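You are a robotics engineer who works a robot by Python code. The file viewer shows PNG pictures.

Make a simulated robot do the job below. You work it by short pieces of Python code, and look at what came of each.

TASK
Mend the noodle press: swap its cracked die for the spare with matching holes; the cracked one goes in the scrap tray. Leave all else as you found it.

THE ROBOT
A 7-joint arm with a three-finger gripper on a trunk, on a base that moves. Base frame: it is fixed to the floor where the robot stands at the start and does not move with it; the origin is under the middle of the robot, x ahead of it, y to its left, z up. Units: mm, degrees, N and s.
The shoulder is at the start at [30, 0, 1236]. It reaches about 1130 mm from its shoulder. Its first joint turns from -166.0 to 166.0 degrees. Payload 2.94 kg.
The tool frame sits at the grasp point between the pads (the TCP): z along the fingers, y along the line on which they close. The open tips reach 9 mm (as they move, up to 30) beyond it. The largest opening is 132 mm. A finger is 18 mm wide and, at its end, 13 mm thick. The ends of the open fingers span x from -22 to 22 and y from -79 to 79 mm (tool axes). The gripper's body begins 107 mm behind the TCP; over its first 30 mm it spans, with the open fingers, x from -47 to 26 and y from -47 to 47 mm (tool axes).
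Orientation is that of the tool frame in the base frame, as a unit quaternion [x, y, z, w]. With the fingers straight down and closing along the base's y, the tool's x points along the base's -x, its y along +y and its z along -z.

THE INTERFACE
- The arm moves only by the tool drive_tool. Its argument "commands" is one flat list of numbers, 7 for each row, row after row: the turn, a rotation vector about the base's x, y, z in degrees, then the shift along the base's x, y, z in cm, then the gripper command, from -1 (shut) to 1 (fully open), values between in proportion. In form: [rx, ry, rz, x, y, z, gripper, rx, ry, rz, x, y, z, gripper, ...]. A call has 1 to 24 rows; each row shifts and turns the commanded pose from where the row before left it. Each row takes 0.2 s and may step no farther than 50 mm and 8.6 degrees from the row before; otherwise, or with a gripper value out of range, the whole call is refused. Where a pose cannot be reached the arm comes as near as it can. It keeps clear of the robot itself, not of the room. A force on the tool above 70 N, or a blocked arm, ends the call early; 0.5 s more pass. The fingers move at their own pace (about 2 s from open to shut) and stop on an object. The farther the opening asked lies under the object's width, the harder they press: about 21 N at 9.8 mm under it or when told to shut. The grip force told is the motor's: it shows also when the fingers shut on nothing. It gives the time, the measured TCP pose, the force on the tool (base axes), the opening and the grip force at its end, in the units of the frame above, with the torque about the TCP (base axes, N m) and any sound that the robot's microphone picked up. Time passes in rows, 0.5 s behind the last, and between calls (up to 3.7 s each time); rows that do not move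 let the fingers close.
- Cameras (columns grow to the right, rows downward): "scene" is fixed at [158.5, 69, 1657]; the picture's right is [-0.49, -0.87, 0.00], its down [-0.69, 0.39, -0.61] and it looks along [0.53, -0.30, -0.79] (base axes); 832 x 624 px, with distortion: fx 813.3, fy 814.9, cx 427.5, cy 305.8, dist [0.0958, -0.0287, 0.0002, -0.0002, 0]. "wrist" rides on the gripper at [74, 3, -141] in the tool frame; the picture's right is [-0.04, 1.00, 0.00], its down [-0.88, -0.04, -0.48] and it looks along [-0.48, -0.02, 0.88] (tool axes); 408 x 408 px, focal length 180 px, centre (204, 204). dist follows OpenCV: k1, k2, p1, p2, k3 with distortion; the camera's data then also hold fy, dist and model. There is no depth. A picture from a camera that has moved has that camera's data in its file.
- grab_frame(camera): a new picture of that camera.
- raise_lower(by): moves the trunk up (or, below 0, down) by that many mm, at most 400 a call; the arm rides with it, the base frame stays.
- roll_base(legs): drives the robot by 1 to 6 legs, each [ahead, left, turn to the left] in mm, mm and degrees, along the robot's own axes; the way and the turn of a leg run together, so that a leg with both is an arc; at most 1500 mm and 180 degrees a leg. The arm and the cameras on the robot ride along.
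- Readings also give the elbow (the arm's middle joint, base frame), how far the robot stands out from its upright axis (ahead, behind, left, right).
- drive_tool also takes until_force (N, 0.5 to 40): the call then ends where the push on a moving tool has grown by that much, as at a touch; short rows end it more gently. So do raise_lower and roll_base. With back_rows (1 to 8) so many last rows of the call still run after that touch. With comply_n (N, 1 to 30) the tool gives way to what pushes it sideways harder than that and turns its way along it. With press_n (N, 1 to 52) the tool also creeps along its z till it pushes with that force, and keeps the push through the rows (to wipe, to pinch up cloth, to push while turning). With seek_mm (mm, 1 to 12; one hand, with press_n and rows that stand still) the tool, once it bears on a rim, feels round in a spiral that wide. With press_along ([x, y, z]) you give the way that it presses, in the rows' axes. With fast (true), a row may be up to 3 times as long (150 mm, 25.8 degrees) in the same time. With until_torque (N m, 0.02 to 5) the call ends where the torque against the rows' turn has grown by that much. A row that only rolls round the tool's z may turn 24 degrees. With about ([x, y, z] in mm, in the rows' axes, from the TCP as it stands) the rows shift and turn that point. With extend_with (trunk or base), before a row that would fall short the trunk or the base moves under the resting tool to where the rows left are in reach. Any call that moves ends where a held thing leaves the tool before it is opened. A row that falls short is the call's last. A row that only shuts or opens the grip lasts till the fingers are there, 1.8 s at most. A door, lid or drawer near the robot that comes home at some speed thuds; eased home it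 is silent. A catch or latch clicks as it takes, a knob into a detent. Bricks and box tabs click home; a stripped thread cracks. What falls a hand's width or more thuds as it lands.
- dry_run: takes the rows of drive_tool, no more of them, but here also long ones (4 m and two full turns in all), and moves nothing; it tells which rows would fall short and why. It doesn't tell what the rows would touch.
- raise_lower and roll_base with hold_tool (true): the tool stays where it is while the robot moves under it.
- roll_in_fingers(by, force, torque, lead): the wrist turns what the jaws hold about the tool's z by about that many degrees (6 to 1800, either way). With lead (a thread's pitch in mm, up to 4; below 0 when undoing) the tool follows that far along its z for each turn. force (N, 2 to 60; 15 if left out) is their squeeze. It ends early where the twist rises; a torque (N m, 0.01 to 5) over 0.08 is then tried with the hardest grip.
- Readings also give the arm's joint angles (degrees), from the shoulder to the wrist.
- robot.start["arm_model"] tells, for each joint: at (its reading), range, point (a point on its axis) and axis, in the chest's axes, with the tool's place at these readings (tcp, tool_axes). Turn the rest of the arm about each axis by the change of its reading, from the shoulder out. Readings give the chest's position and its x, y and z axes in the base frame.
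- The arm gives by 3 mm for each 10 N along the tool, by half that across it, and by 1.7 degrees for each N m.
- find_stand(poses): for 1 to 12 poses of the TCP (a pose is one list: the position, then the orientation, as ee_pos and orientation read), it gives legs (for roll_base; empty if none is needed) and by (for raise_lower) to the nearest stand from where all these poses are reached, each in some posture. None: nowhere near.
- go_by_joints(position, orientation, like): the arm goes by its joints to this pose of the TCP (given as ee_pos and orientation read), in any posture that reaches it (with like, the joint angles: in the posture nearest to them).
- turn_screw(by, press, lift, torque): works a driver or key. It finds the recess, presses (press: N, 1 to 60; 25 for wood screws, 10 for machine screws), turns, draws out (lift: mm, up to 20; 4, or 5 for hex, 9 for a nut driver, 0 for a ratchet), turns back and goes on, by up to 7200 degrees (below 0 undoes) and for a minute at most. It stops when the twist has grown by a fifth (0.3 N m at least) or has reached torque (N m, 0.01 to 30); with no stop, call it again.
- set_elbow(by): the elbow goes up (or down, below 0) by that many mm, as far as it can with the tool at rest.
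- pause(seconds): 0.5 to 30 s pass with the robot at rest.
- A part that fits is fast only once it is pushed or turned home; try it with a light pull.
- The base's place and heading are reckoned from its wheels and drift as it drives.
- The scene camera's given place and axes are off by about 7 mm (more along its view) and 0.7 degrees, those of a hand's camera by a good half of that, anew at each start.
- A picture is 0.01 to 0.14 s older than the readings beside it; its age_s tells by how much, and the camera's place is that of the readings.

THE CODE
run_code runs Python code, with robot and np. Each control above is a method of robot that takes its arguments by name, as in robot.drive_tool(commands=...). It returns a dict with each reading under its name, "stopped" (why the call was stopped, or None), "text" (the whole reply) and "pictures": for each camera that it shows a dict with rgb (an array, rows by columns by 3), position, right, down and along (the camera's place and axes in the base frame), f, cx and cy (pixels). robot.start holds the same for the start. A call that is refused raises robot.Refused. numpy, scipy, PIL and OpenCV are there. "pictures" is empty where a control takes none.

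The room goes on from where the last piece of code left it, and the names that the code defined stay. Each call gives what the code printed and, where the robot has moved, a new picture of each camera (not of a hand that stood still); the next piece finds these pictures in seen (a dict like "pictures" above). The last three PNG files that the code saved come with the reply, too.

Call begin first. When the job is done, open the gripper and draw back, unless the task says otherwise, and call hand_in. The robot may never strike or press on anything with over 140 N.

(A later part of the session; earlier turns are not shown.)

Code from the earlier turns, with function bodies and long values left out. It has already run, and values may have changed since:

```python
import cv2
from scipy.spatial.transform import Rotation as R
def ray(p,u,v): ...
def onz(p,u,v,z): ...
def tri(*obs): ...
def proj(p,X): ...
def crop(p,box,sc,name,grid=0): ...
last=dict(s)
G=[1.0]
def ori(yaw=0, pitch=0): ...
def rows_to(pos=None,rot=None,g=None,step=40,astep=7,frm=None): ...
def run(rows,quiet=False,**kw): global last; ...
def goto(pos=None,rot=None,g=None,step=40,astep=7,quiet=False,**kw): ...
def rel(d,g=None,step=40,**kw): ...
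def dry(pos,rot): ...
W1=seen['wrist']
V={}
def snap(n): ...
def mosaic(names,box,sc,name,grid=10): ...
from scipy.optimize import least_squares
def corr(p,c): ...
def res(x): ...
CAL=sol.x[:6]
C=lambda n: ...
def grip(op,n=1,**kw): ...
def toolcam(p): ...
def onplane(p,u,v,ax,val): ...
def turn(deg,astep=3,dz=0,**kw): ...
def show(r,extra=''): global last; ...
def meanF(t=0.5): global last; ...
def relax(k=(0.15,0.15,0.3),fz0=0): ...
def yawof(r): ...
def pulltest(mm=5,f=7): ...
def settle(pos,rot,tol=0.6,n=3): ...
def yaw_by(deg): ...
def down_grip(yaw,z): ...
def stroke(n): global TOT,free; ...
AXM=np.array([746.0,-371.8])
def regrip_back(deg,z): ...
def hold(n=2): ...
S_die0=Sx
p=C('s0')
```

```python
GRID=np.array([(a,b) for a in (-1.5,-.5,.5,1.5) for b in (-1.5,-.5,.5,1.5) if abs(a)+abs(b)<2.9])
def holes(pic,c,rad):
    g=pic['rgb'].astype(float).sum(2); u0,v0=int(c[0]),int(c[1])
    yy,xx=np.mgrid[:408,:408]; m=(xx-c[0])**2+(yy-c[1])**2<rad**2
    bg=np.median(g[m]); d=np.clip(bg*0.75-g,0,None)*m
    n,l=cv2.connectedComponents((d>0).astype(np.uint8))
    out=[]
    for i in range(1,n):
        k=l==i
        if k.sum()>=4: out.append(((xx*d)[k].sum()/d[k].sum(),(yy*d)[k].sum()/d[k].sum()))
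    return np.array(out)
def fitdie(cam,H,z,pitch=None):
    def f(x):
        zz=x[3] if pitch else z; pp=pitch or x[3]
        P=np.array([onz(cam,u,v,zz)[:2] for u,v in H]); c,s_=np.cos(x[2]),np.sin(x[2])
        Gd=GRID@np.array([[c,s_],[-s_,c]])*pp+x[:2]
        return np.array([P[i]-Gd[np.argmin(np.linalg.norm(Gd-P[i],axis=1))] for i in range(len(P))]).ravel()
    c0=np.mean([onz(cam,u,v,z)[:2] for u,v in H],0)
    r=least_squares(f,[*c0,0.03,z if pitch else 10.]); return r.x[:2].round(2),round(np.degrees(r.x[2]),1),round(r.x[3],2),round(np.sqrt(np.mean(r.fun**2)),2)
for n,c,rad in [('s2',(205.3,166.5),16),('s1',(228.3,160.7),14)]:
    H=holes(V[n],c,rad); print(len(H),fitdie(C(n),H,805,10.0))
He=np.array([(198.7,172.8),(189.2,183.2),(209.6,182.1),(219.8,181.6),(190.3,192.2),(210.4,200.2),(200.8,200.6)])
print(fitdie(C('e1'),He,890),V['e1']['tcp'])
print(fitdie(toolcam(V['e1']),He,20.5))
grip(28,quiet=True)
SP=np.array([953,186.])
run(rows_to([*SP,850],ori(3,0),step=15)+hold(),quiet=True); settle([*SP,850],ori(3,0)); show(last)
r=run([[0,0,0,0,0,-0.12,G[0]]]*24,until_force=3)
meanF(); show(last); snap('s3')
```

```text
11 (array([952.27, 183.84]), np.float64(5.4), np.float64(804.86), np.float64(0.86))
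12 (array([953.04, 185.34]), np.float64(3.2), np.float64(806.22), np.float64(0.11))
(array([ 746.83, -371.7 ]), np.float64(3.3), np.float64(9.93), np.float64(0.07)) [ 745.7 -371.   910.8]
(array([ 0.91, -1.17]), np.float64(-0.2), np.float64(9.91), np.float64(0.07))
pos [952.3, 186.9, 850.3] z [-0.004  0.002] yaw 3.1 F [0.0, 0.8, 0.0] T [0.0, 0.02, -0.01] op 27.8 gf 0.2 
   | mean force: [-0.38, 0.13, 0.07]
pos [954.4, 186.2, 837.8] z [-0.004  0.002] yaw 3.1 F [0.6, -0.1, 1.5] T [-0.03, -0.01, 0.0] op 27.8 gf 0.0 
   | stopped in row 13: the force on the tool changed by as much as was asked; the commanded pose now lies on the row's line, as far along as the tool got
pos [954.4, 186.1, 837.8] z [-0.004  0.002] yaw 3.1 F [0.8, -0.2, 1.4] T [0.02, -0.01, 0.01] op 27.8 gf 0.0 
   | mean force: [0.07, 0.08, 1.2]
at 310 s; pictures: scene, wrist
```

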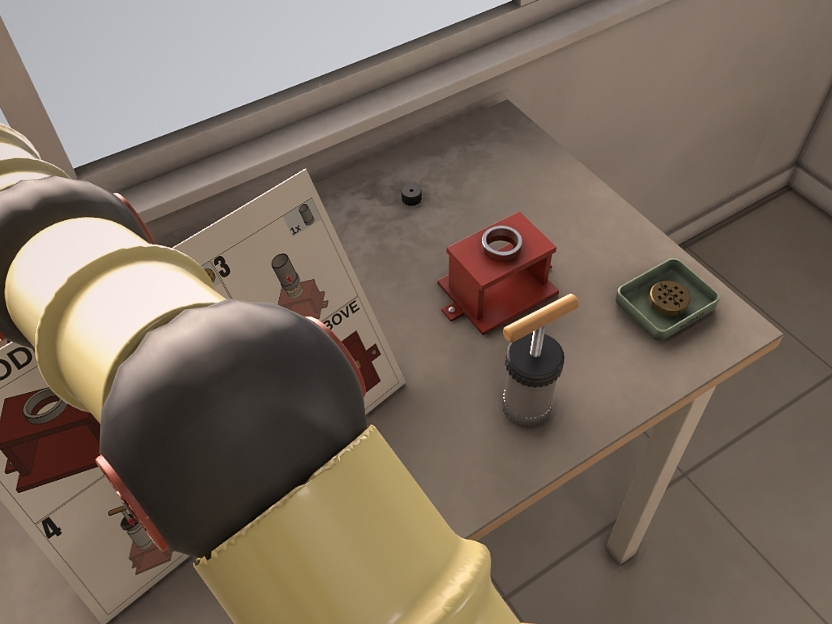

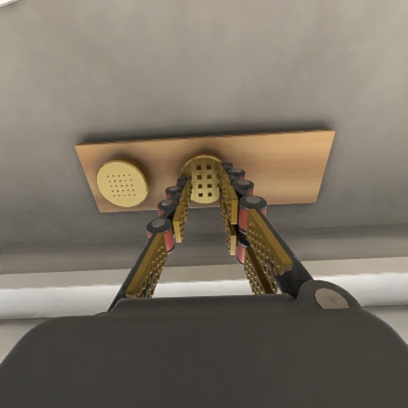

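```python
run([[0,0,0,0,0,0.5,G[0]]]+hold(1),quiet=True)
grip(64,quiet=True); snap('s4')
H=holes(V['s4'],(205,181),20); f=fitdie(toolcam(V['s4']),H,35); print(len(H),f)
dt=np.array([*(f[0]-np.array([0.6,-1.1])),0]); dw=R.from_quat(last['orientation']).apply(dt); print(dw)
if np.linalg.norm(dw)<4:
    run([[0,0,0,dw[0]/10,dw[1]/10,0,G[0]]]+hold(1),quiet=True)
    r=run([[0,0,0,0,0,-0.3,G[0]]]*5+hold(2),until_force=4)
    snap('s5'); H=holes(V['s5'],(205,187),21); print(len(H),fitdie(toolcam(V['s5']),H,20.5))
    if not r['stopped']:
        grip(0); print(meanF())
        snap('s6'); H=holes(V['s6'],(205,187),21); print(len(H),fitdie(toolcam(V['s6']),H,20.5))
        r=run([[0,0,0,0,0,0.15,G[0]]]*10+hold(),until_force=9)
        snap('s7'); H=holes(V['s7'],(205,187),21); print(len(H),fitdie(toolcam(V['s7']),H,20.5))
        mosaic(['s5','s7','e2'],(150,130,260,240),5,'a.png')
```

```text
11 (array([-0.35, -1.25]), np.float64(-2.1), np.float64(9.98), np.float64(0.73))
[ 0.95669286 -0.09851929 -0.00572008]
pos [955.8, 186.9, 828.9] z [-0.006 -0.   ] yaw 3.1 F [-1.2, -0.6, 0.4] T [-0.04, 0.0, 0.01] op 63.7 gf 0.0 
   | mean force: [0.02, -0.16, 0.1]
11 (array([ 3.54, -1.52]), np.float64(1.7), np.float64(10.31), np.float64(2.1))
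pos [955.7, 186.9, 828.6] z [-0.004  0.002] yaw 3.1 F [-0.1, -0.9, -0.2] T [-0.02, 0.06, 0.05] op 51.7 gf 20.9 
   | mean force: [-0.47, -0.24, 0.24]
[-0.52 -1.14  0.99]
11 (array([ 3.76, -1.97]), np.float64(-4.0), np.float64(9.6), np.float64(1.66))
pos [954.6, 187.1, 841.6] z [-0.002  0.002] yaw 3.1 F [0.4, -0.5, -1.8] T [-0.01, 0.02, -0.03] op 51.7 gf 20.3 
   | mean force: [-0.29, -0.4, -1.88]
11 (array([ 1.07, -0.99]), np.float64(-3.8), np.float64(9.69), np.float64(1.67))
at 319 s; pictures: scene, wrist, t.png, a.png
```

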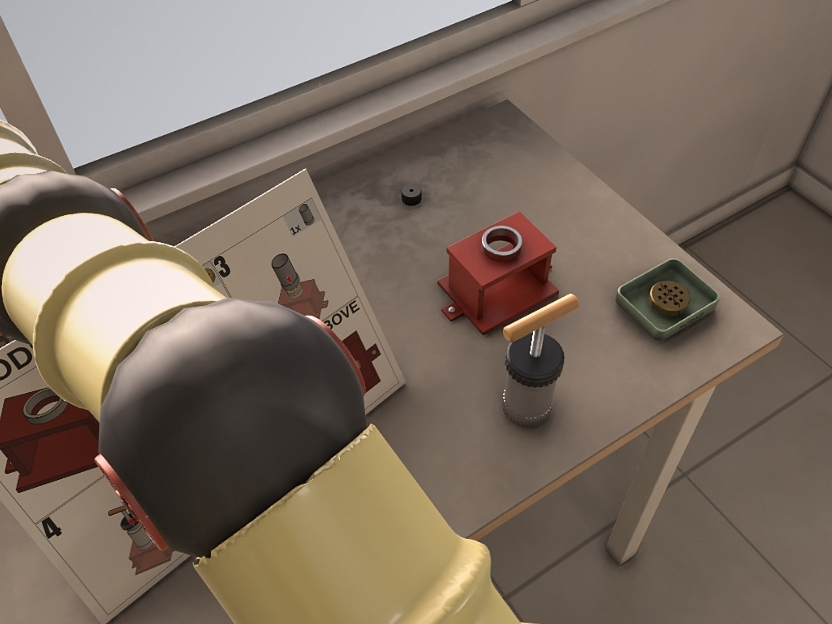

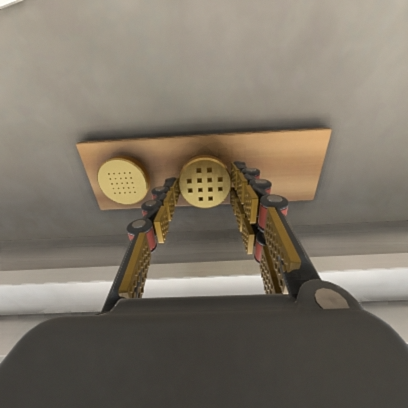

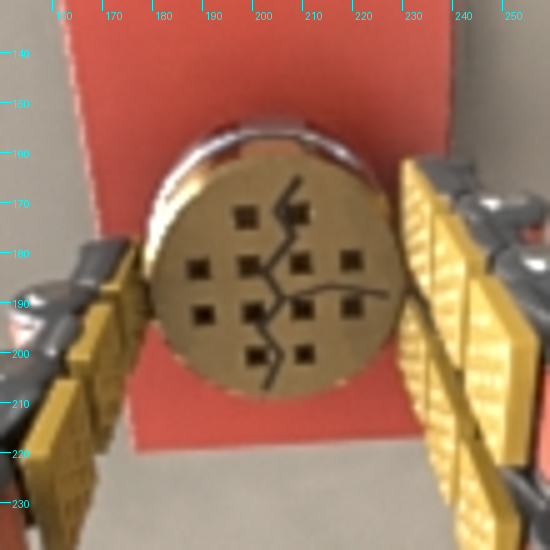

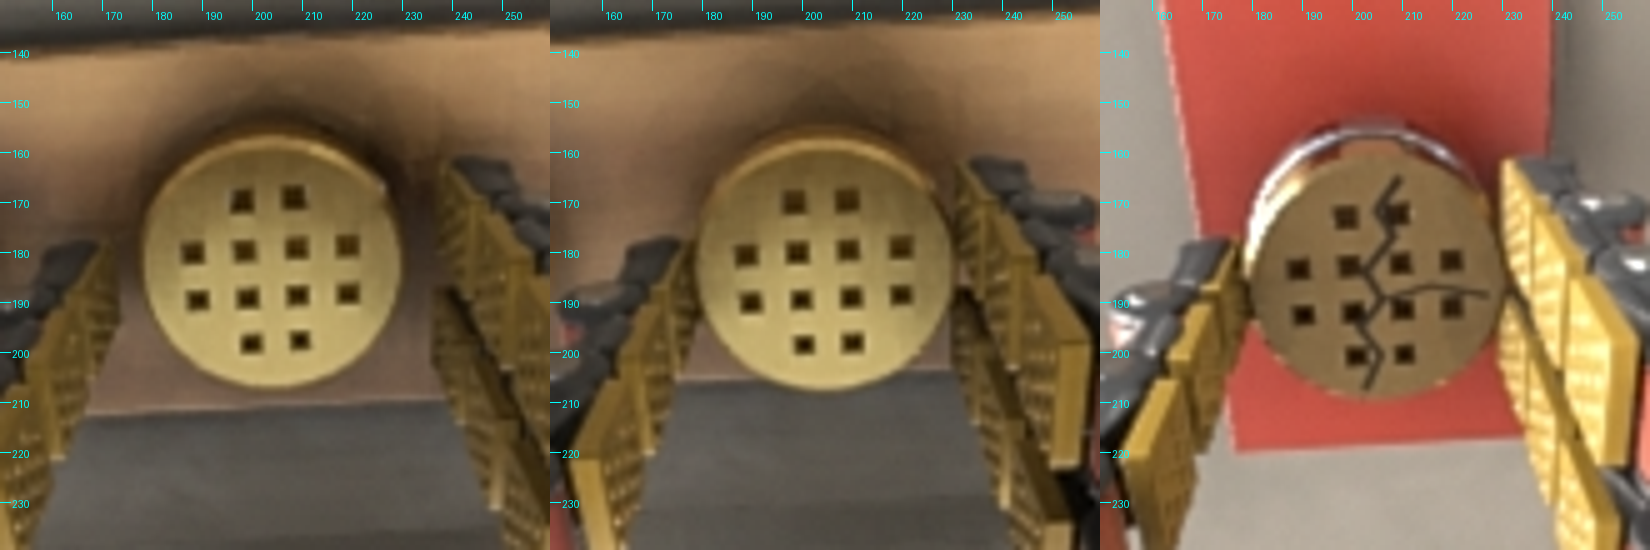

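```python
r=run([[0,0,0,0,0,-0.1,G[0]]]*18,until_force=3)
grip(62,quiet=True)
run([[0,0,0,-0.29,-0.02,0,G[0]]]+hold(2))
grip(0); print(meanF())
r=run([[0,0,0,0,0,0.15,G[0]]]*10+hold(),until_force=9)
snap('s8')
mosaic(['s8','e2'],(165,150,245,220),9,'a.png')
```

```text
pos [954.9, 188.6, 827.9] z [-0.002  0.002] yaw 3.1 F [-0.5, 2.0, -1.3] T [0.0, 0.0, 0.0] op 51.7 gf 21.2 
   | stopped in row 18: the force on the tool changed by as much as was asked; the commanded pose now lies on the row's line, as far along as the tool got
pos [950.6, 188.1, 827.0] z [-0.004  0.002] yaw 3.1 F [-0.1, 0.7, 0.4] T [0.0, 0.0, -0.04] op 61.7 gf 0.1 
   | mean force: [-0.12, 0.12, 0.19]
pos [950.6, 188.3, 826.7] z [-0.008 -0.002] yaw 3.1 F [0.3, 0.4, -0.3] T [0.04, 0.01, -0.02] op 50.6 gf 21.3 
   | mean force: [0.14, -0.1, 0.06]
[-0.35 -0.33  0.02]
pos [952.3, 188.6, 842.9] z [-0.008 -0.002] yaw 3.1 F [-1.5, 0.1, -2.6] T [0.01, -0.02, -0.03] op 50.6 gf 20.7 
   | mean force: [-0.06, 0.09, -1.95]
at 329 s; pictures: scene, wrist, t.png, a.png
```

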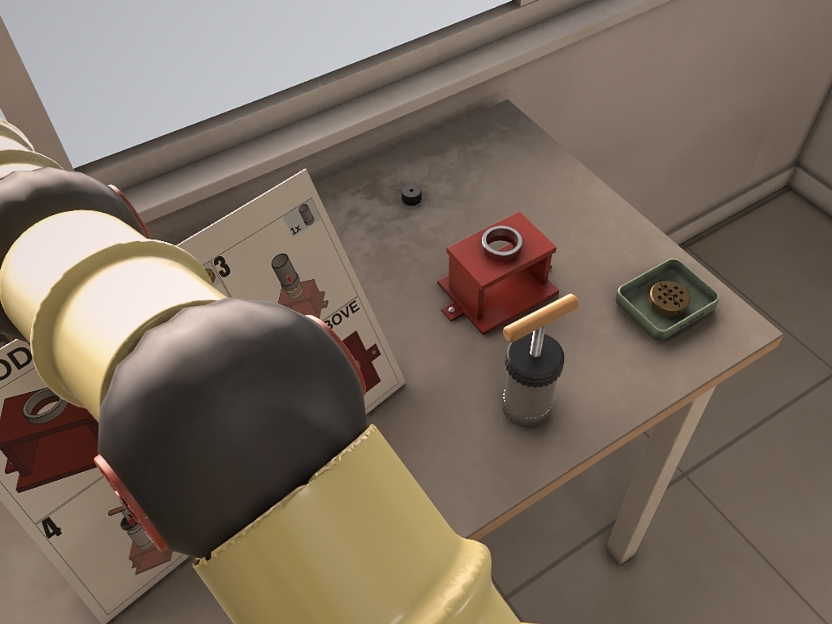

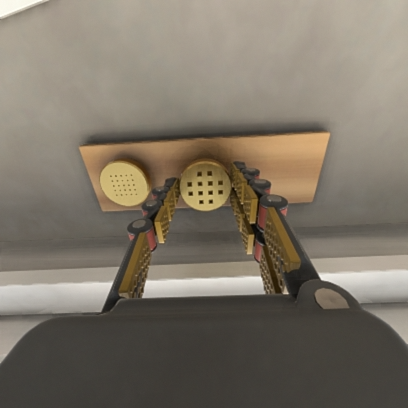

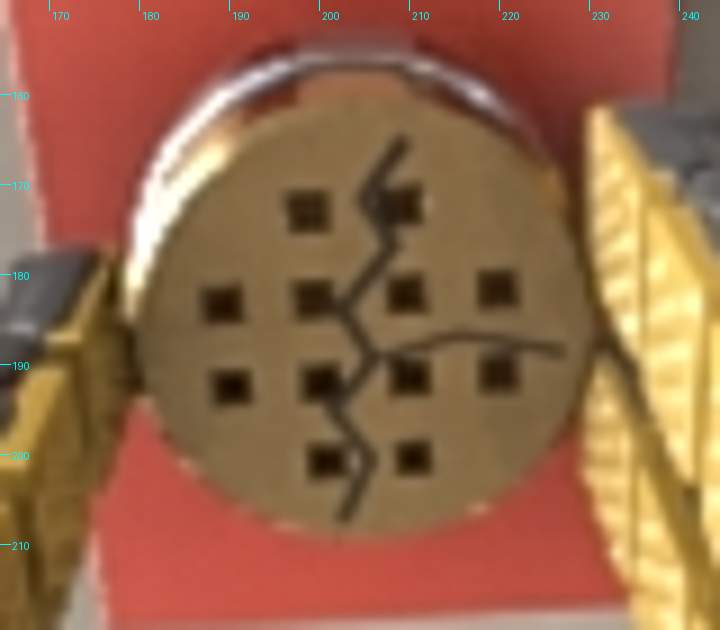

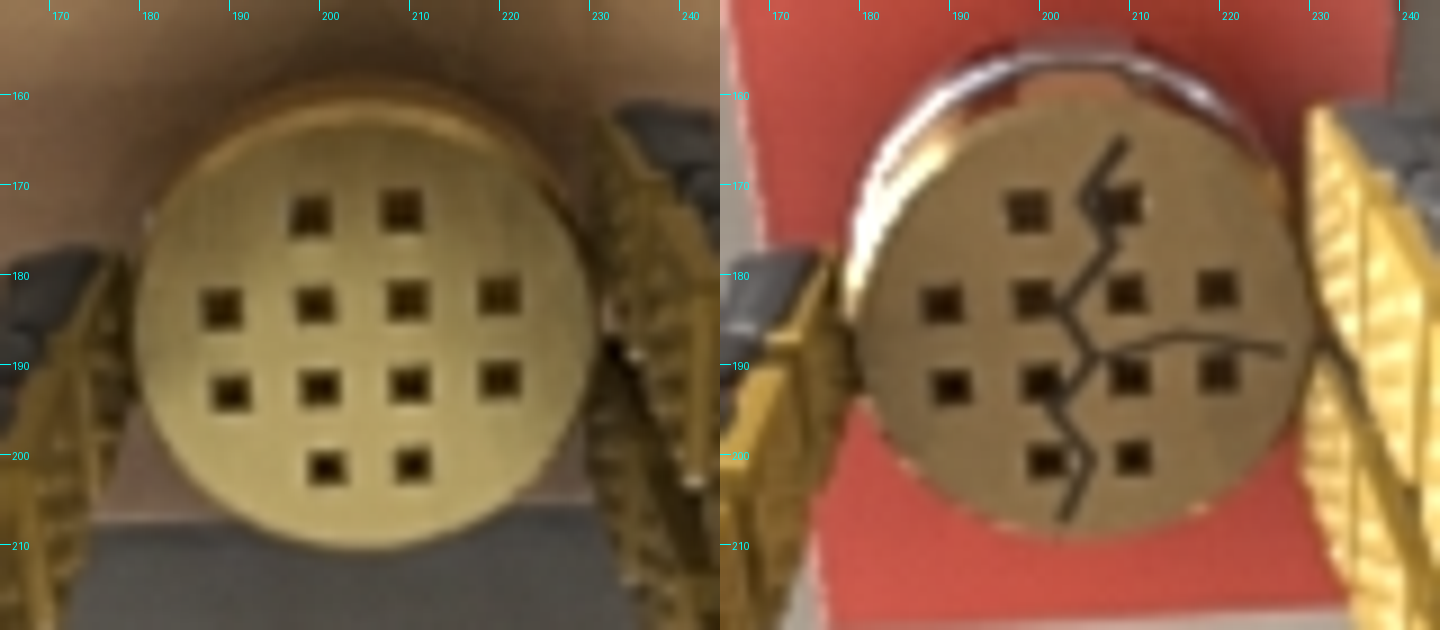

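```python
run(rows_to([940,180,1150],ori(3,0),step=25)+hold(1),quiet=True)
run(rows_to([780,-300,1150],ori(45,0),step=30)+hold(1),quiet=True)
run(rows_to([*AXM,1050],ori(93,0),step=25)+hold(1),quiet=True)
run(rows_to([*AXM,935],ori(93,0),step=15)+hold(2),quiet=True)
settle([745.6,-371.5,921],ori(93,0)); show(last)
snap('f0')
mosaic(['f0','e2'],(150,80,260,230),7,'a.png')
```

```text
pos [747.0, -370.7, 921.1] z [-0.001 -0.001] yaw 93.1 F [0.1, 0.3, -2.0] T [0.04, 0.01, -0.01] op 50.6 gf 20.7 
   | mean force: [-0.08, -0.11, -1.95]
at 344 s; pictures: scene, wrist, t.png, a.png
```

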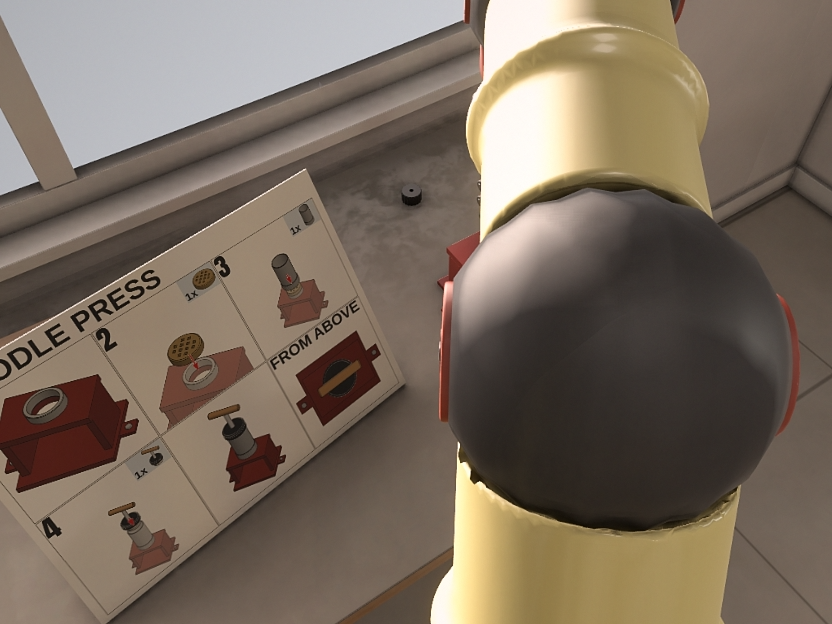

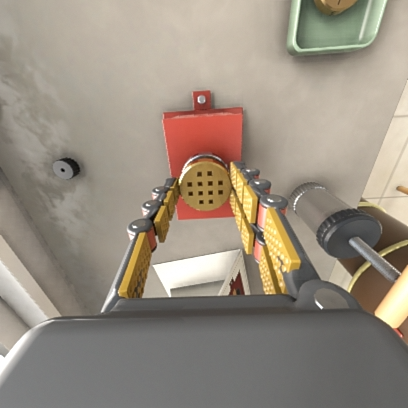

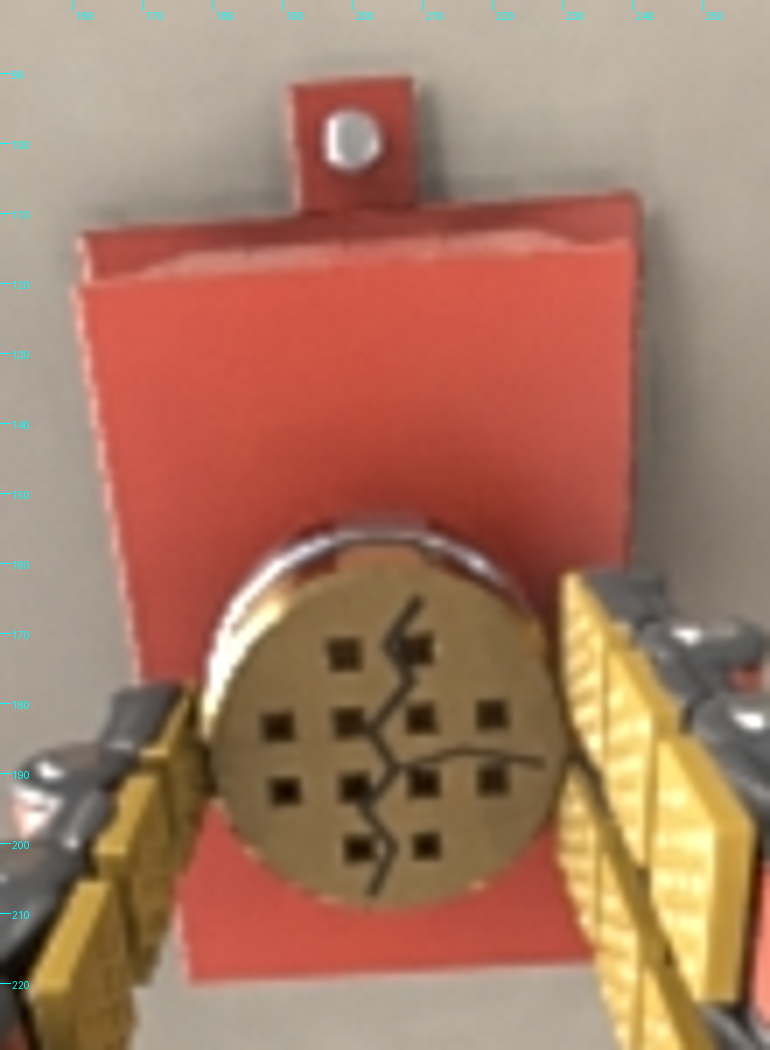

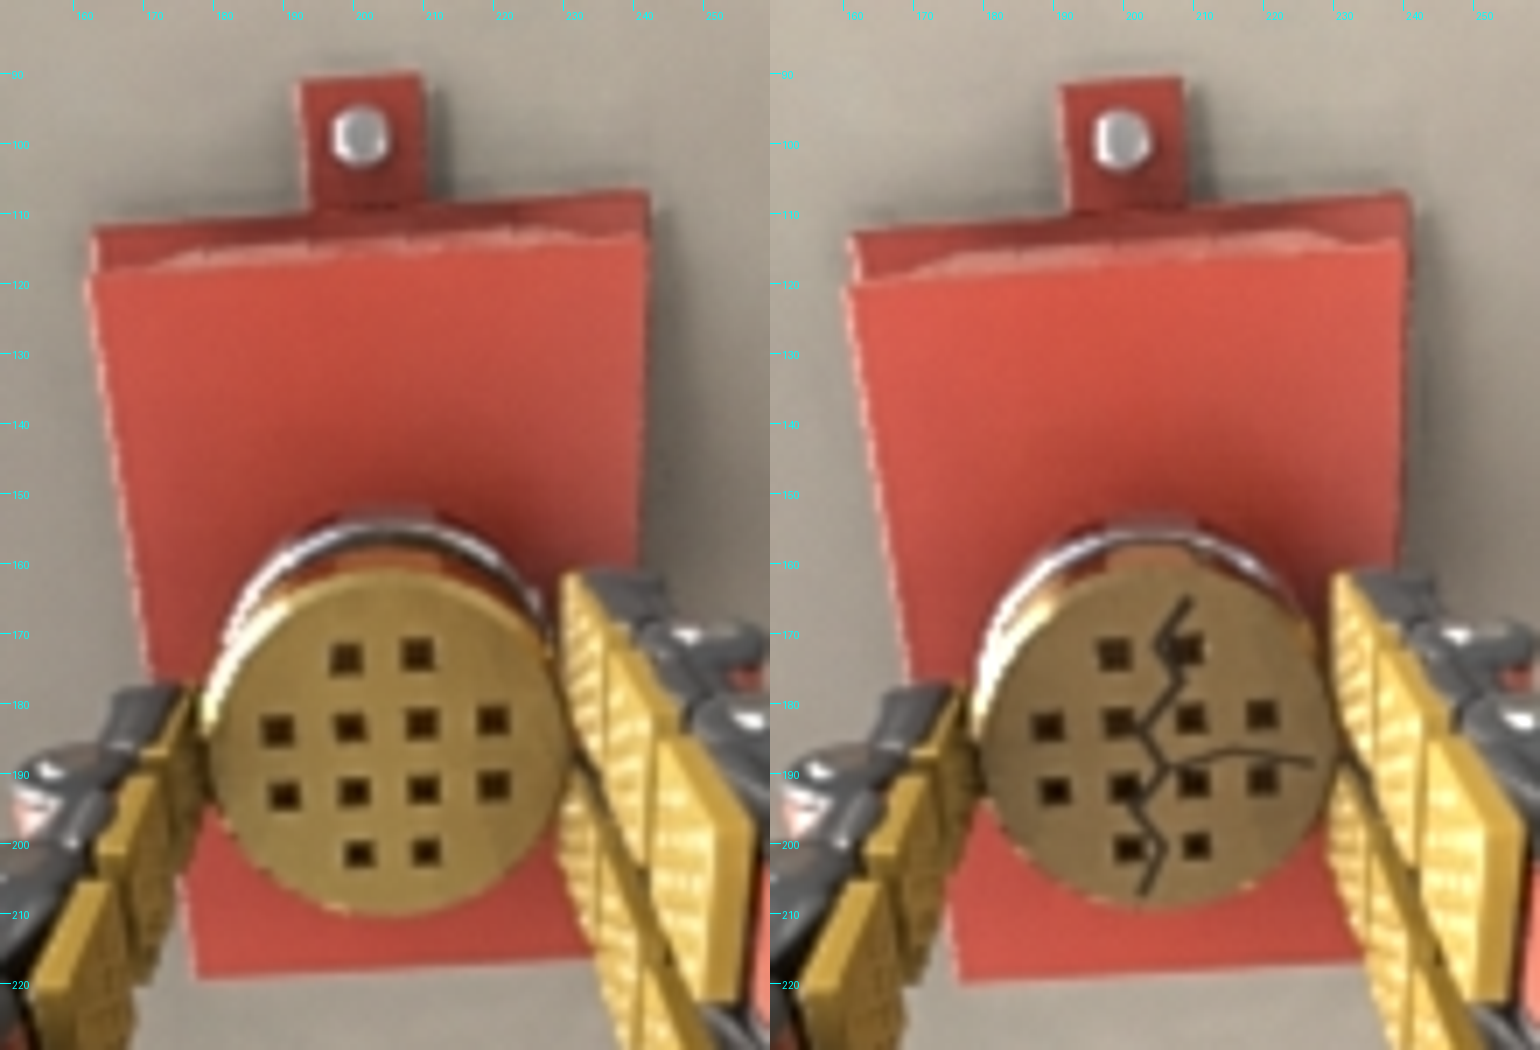

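```python
run([[0,0,0,-0.12,-0.15,0,G[0]]]+hold(2))
r=run([[0,0,0,0,0,-0.08,G[0]]]*20,until_force=4)
print(meanF()); show(last)
snap('f1')
mosaic(['f1','e1'],(150,80,260,230),7,'a.png')
```

```text
pos [745.1, -371.8, 921.0] z [-0.001 -0.001] yaw 93.1 F [0.4, 0.1, -1.8] T [-0.02, 0.02, -0.01] op 50.6 gf 20.7 
   | mean force: [0.24, 0.02, -2.14]
pos [745.6, -372.7, 910.1] z [-0.001 -0.001] yaw 93.1 F [1.4, 1.4, -0.5] T [-0.02, -0.06, 0.02] op 50.6 gf 20.4 
   | stopped in row 18: the force on the tool changed by as much as was asked; the commanded pose now lies on the row's line, as far along as the tool got
[ 1.62  0.73 -0.55]
pos [745.5, -372.6, 910.1] z [ 0.    -0.003] yaw 93.2 F [2.2, 1.7, 0.0] T [-0.02, -0.09, 0.04] op 50.6 gf 20.1 
   | mean force: [1.62, 0.73, -0.55]
at 350 s; pictures: scene, wrist, t.png, a.png
```

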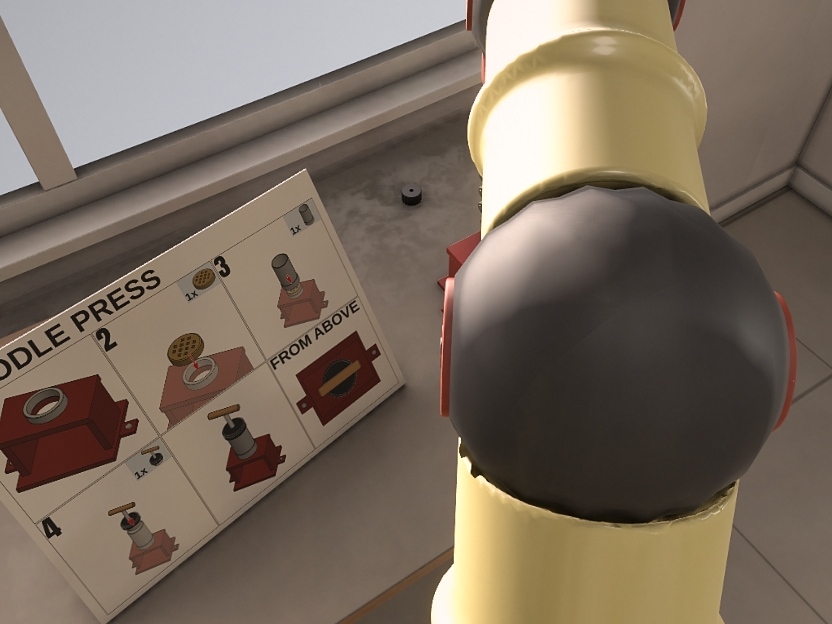

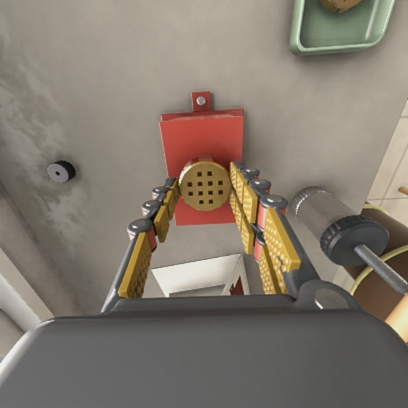

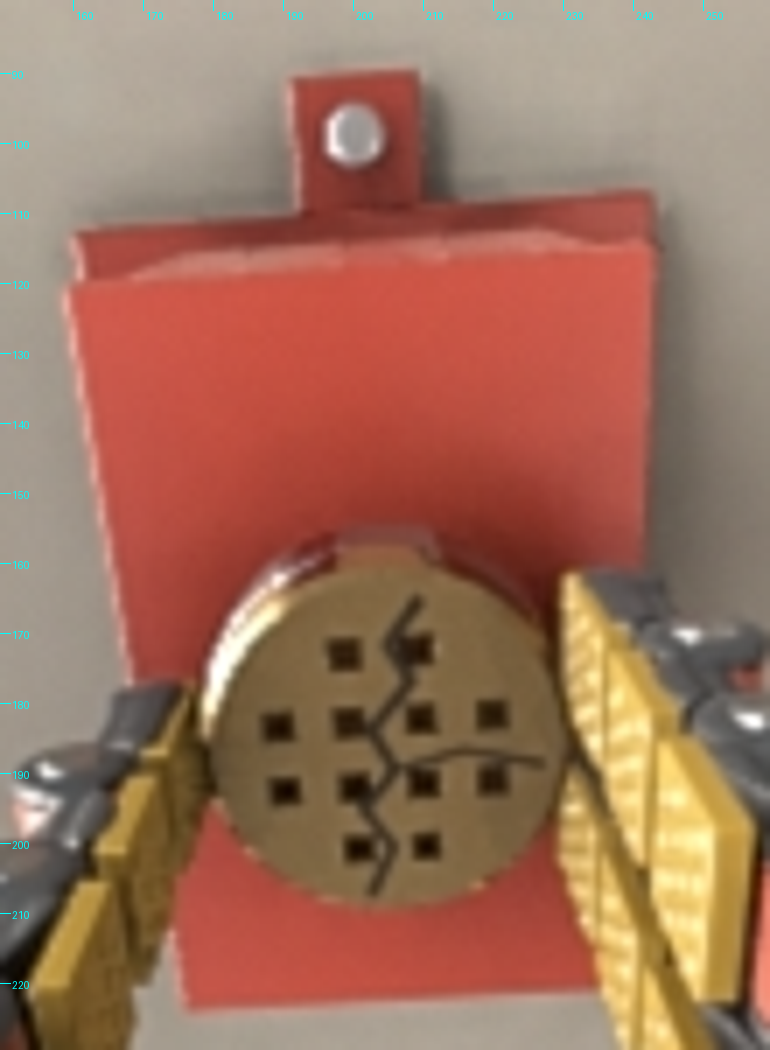

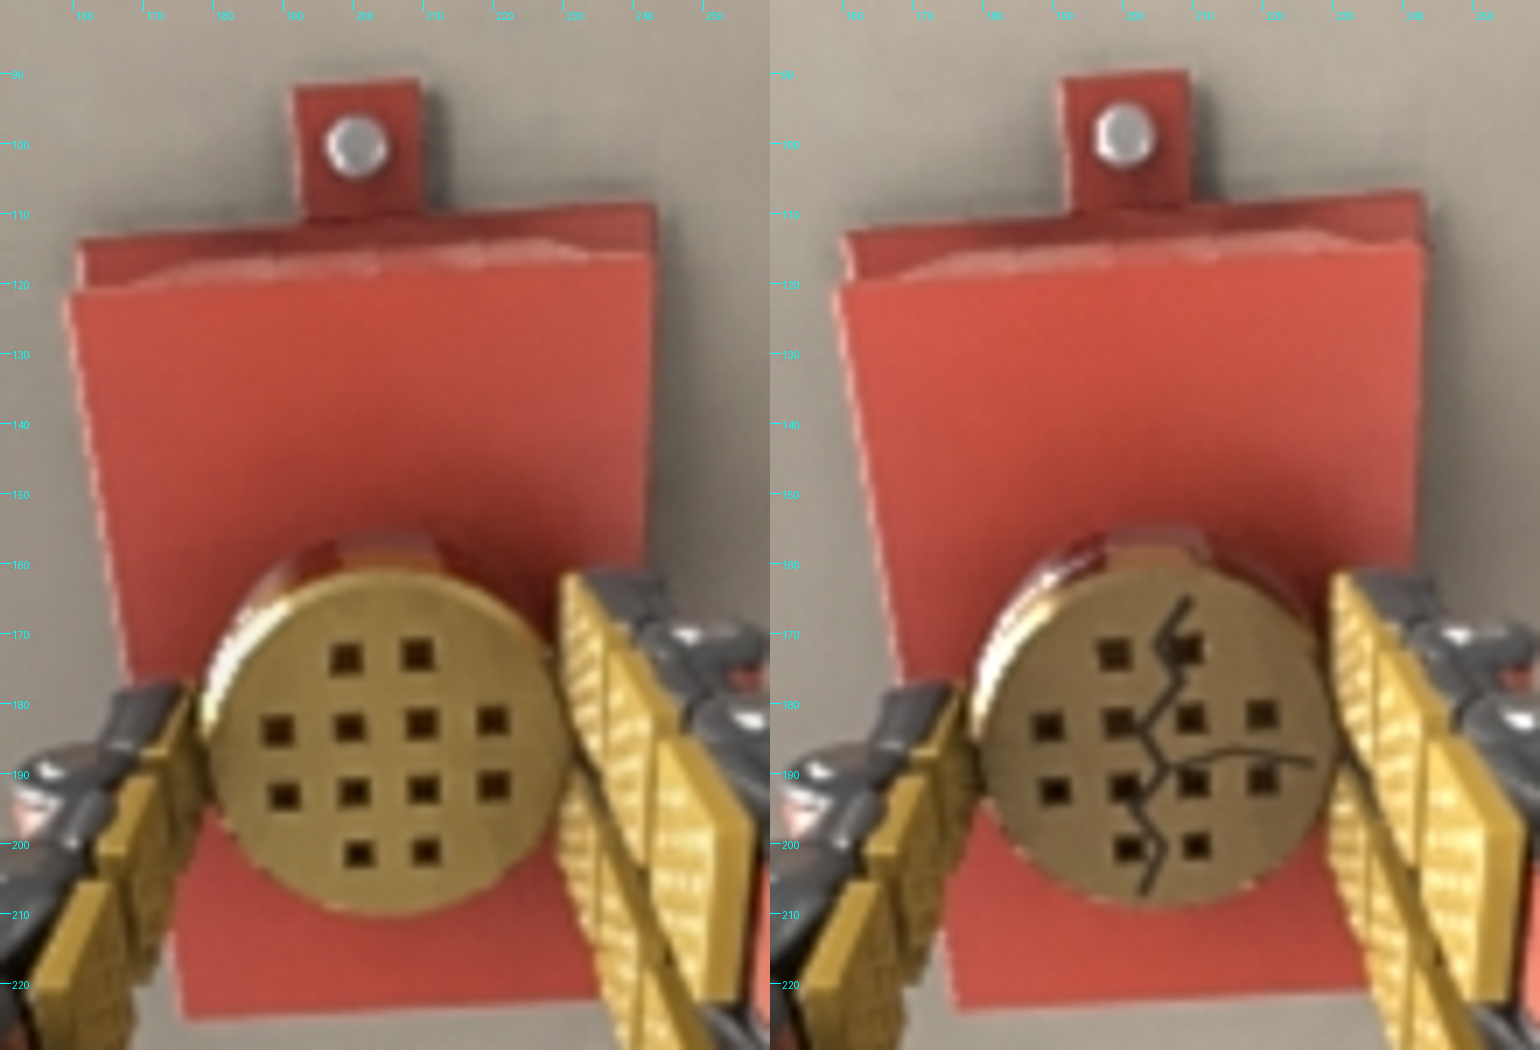

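```python
run([[0,0,0,0.03,0.02,-0.05,G[0]]]+hold(2))
grip(70,quiet=True)
run([[0,0,0,0,0,1,G[0]]]*6+hold(),quiet=True)
grip(90,quiet=True)
run(rows_to([746,-470,970],ori(93,0),step=25)+hold(),quiet=True)
run(rows_to([746,-462,925],ori(93,33),step=25,astep=5)+hold(3))
snap('g1')
Sx=robot.grab_frame(camera='scene')['pictures']['scene']
V['sa']=S_die0;V['sb']=Sx
mosaic(['sa','sb'],(465,205,540,275),10,'a.png')
crop(V['g1'],(160,160,250,240),10,'b.png',10)
```

```text
pos [745.7, -372.4, 910.1] z [-0.001 -0.004] yaw 93.1 F [-0.2, 0.0, 0.2] T [0.0, -0.01, 0.0] op 50.6 gf 20.8 
   | mean force: [-0.49, 0.51, 0.49]
pos [746.4, -462.3, 924.3] z [-0.028  0.547] yaw 92.9 F [0.0, 0.0, 0.3] T [-0.01, 0.01, 0.0] op 90.4 gf 0.0 
   | mean force: [-0.18, 0.12, 0.0]
at 359 s; pictures: scene, wrist, t.png, a.png, b.png
```

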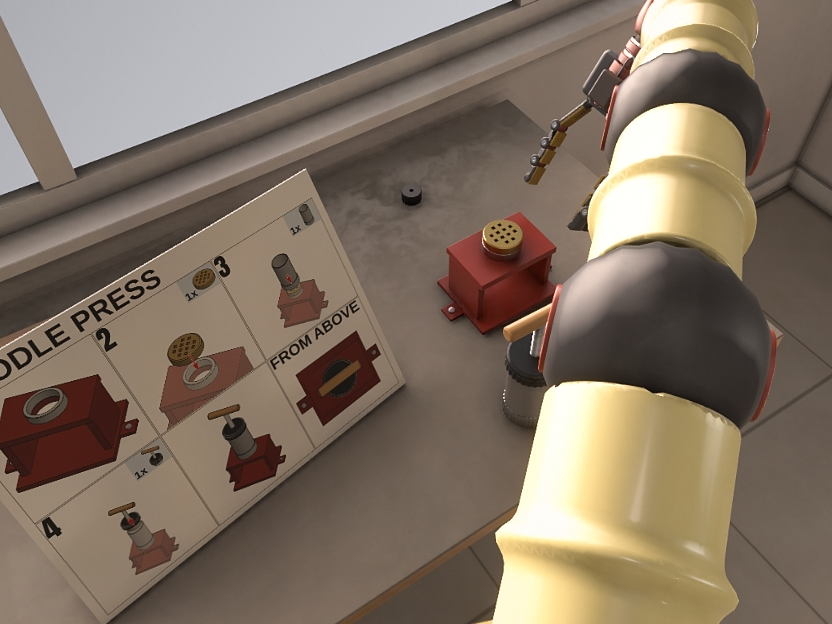

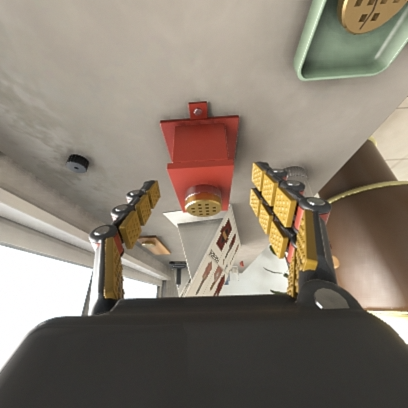

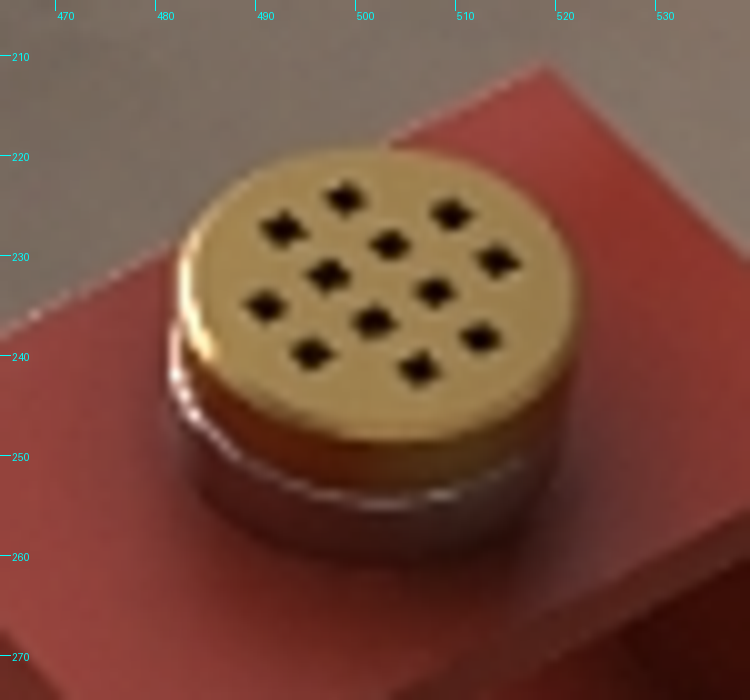

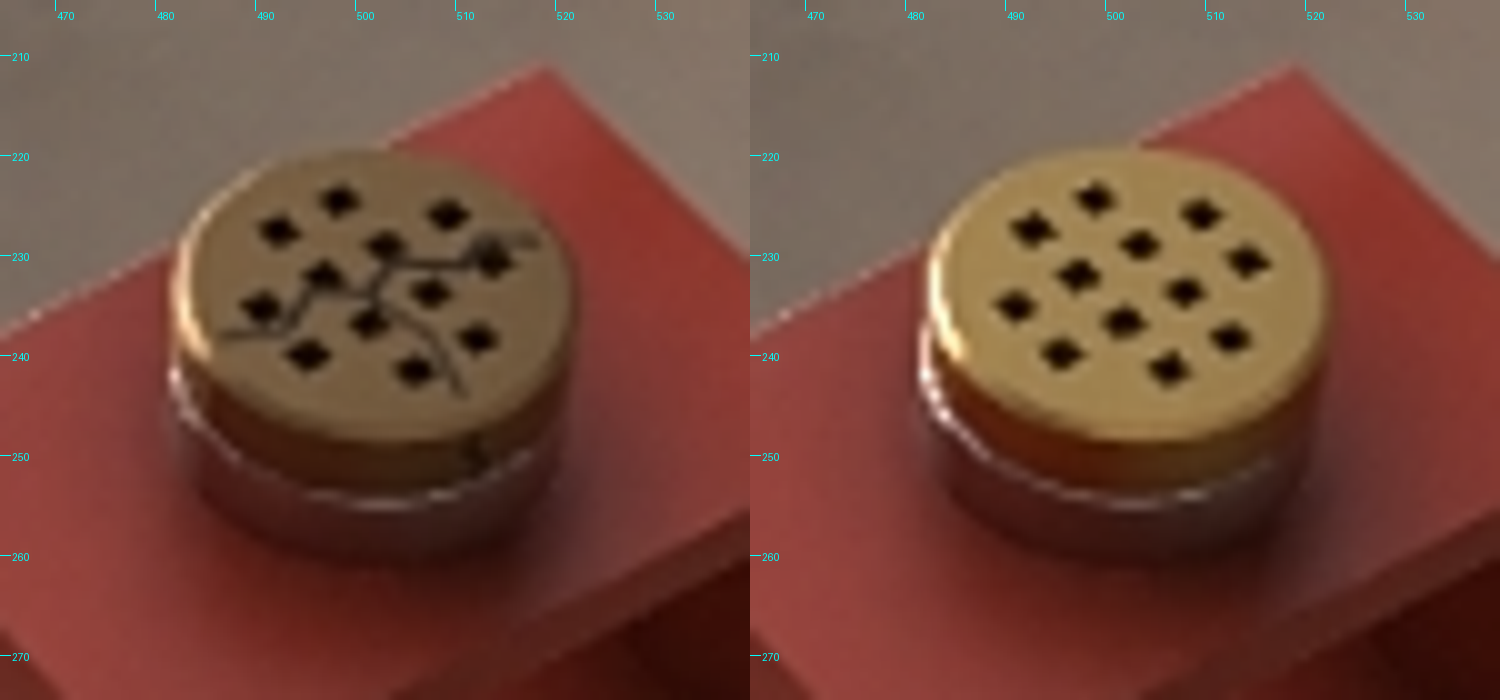

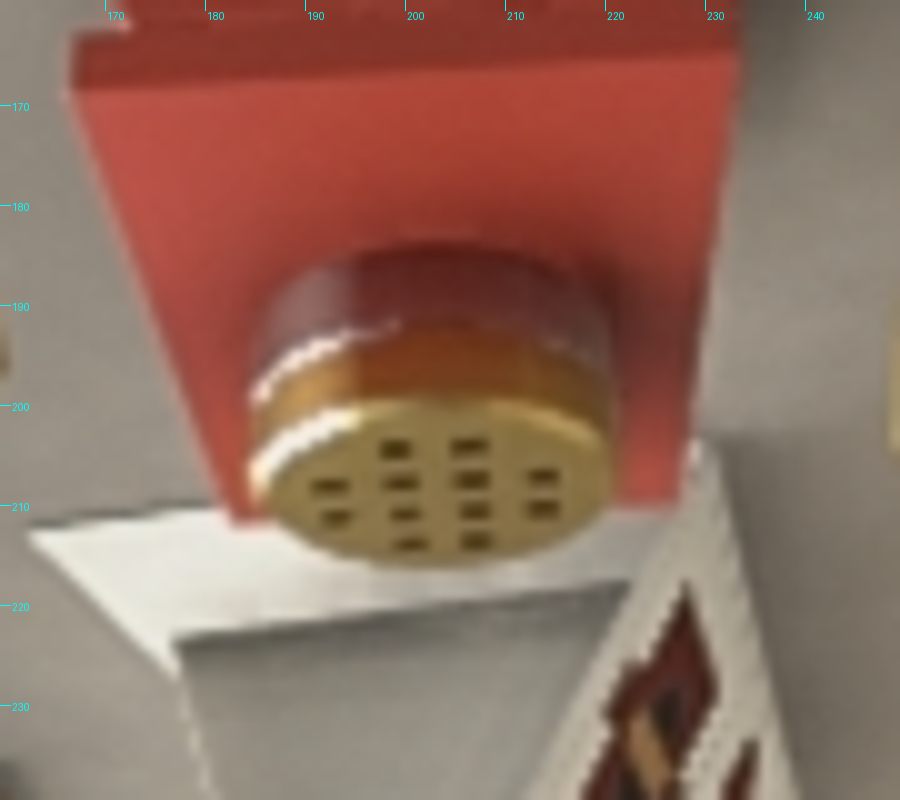

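```python
run(rows_to([740,-450,1060],ori(92,0),step=25,astep=5)+hold(1),quiet=True)
grip(60,quiet=True)
run(rows_to([568.5,-299.7,1055],ori(92,0),step=25)+hold(2),quiet=True)
run(rows_to([568.5,-299.7,1010],ori(92,0),step=15)+hold(2),quiet=True)
settle([568.3,-299.7,1010],ori(92,0))
r=run(rows_to([568.3,-299.7,966],ori(92,0),step=8)+hold(2),until_force=4)
snap('q0')
mosaic(['q0','p1'],(160,120,250,250),7,'a.png')
```

```text
pos [568.6, -298.9, 965.1] z [-0.001 -0.001] yaw 91.9 F [-0.2, -0.5, -1.0] T [-0.02, -0.02, 0.0] op 60.4 gf 0.1 
   | mean force: [-0.29, 0.06, 0.12]
at 371 s; pictures: scene, wrist, t.png, a.png
```

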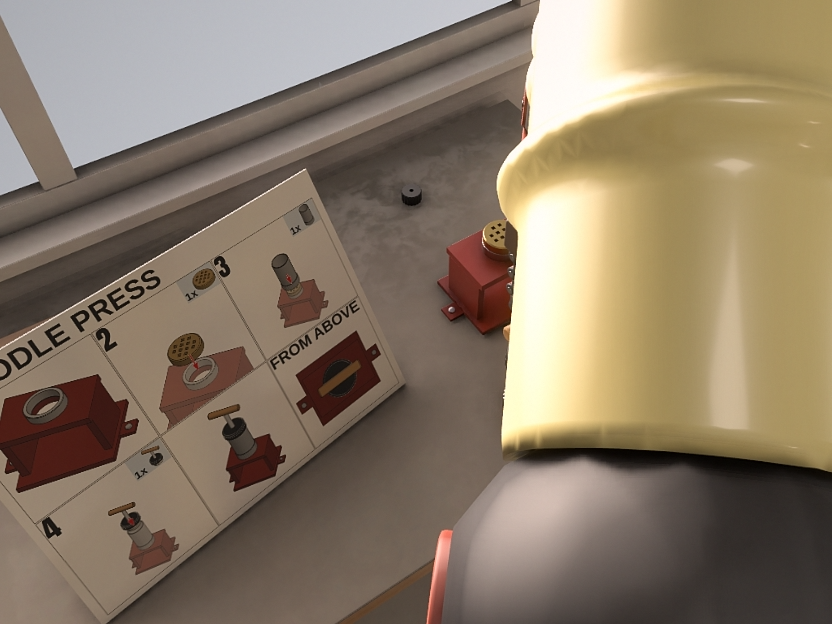

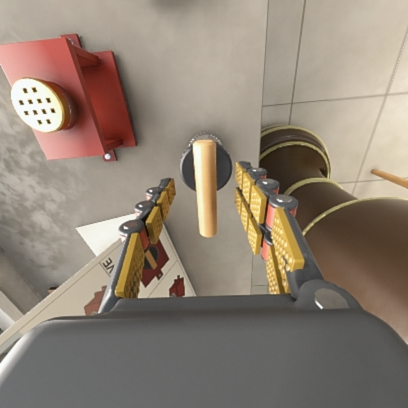

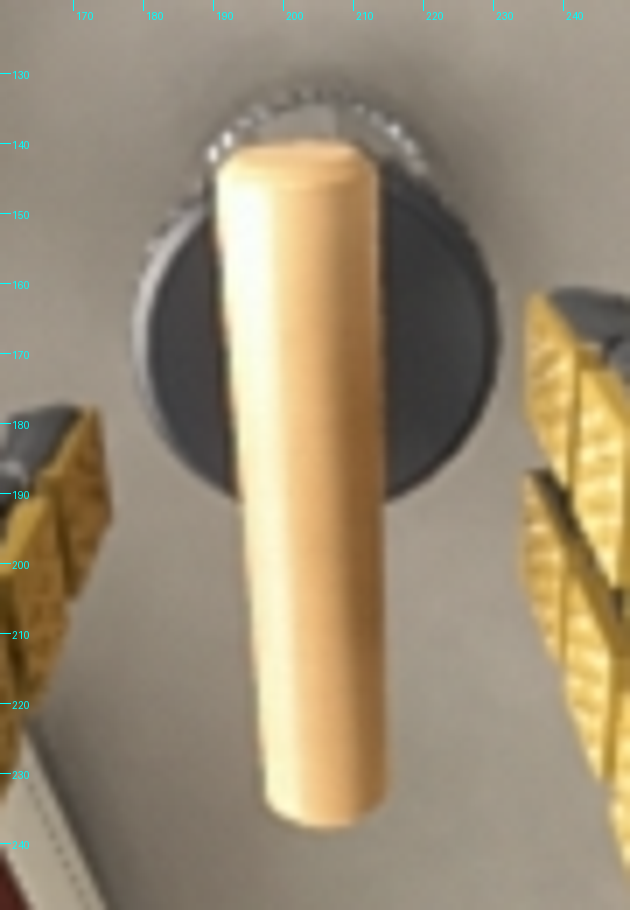

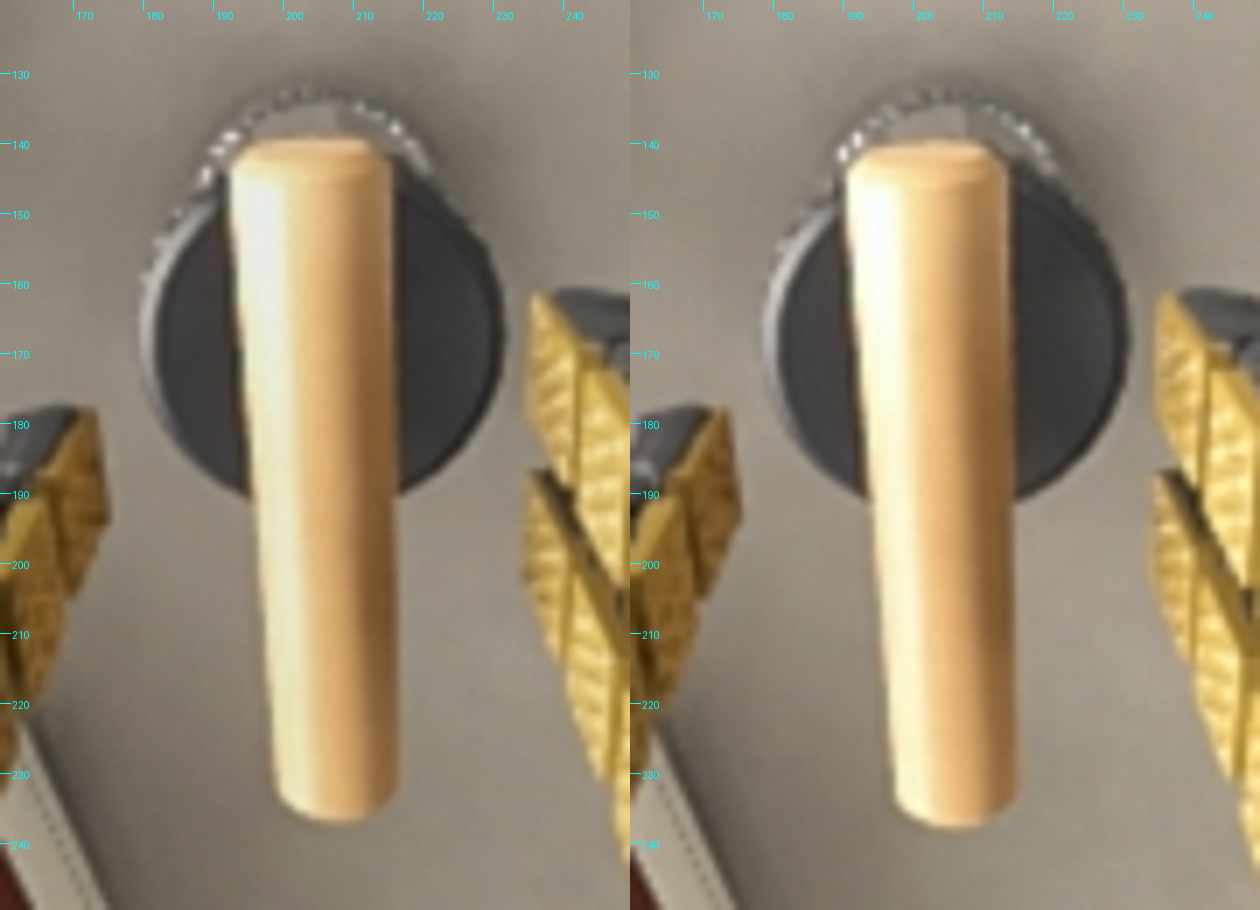

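```python
run([[0,0,0,-0.13,-0.03,0,G[0]]]+hold(2),quiet=True)
grip(0); print(meanF())
run([[0,0,0,0,0,0.3,G[0]]]*4+[[0,0,0,0,0,1.5,G[0]]]*10+hold(1),quiet=True)
run(rows_to([745.8,-371.5,1128],ori(112,0),step=12,astep=3)+hold(2),quiet=True)
run(rows_to([745.8,-371.5,1096],ori(112,0),step=6)+hold(3),until_force=4)
snap('m0')
mosaic(['m0','l1'],(160,85,250,250),7,'a.png')
```

```text
pos [568.5, -299.3, 964.7] z [-0.006 -0.   ] yaw 91.9 F [0.0, -1.6, -0.5] T [-0.05, 0.0, -0.02] op 16.7 gf 20.1 
   | mean force: [-0.1, -0.12, -0.06]
[-0.42 -0.64 -0.23]
pos [747.6, -372.6, 1095.6] z [-0.002 -0.006] yaw 112.2 F [0.5, -0.6, -4.8] T [0.0, 0.0, 0.02] op 16.7 gf 21.1 
   | mean force: [-0.03, -0.16, -4.33]
at 383 s; pictures: scene, wrist, t.png, a.png
```

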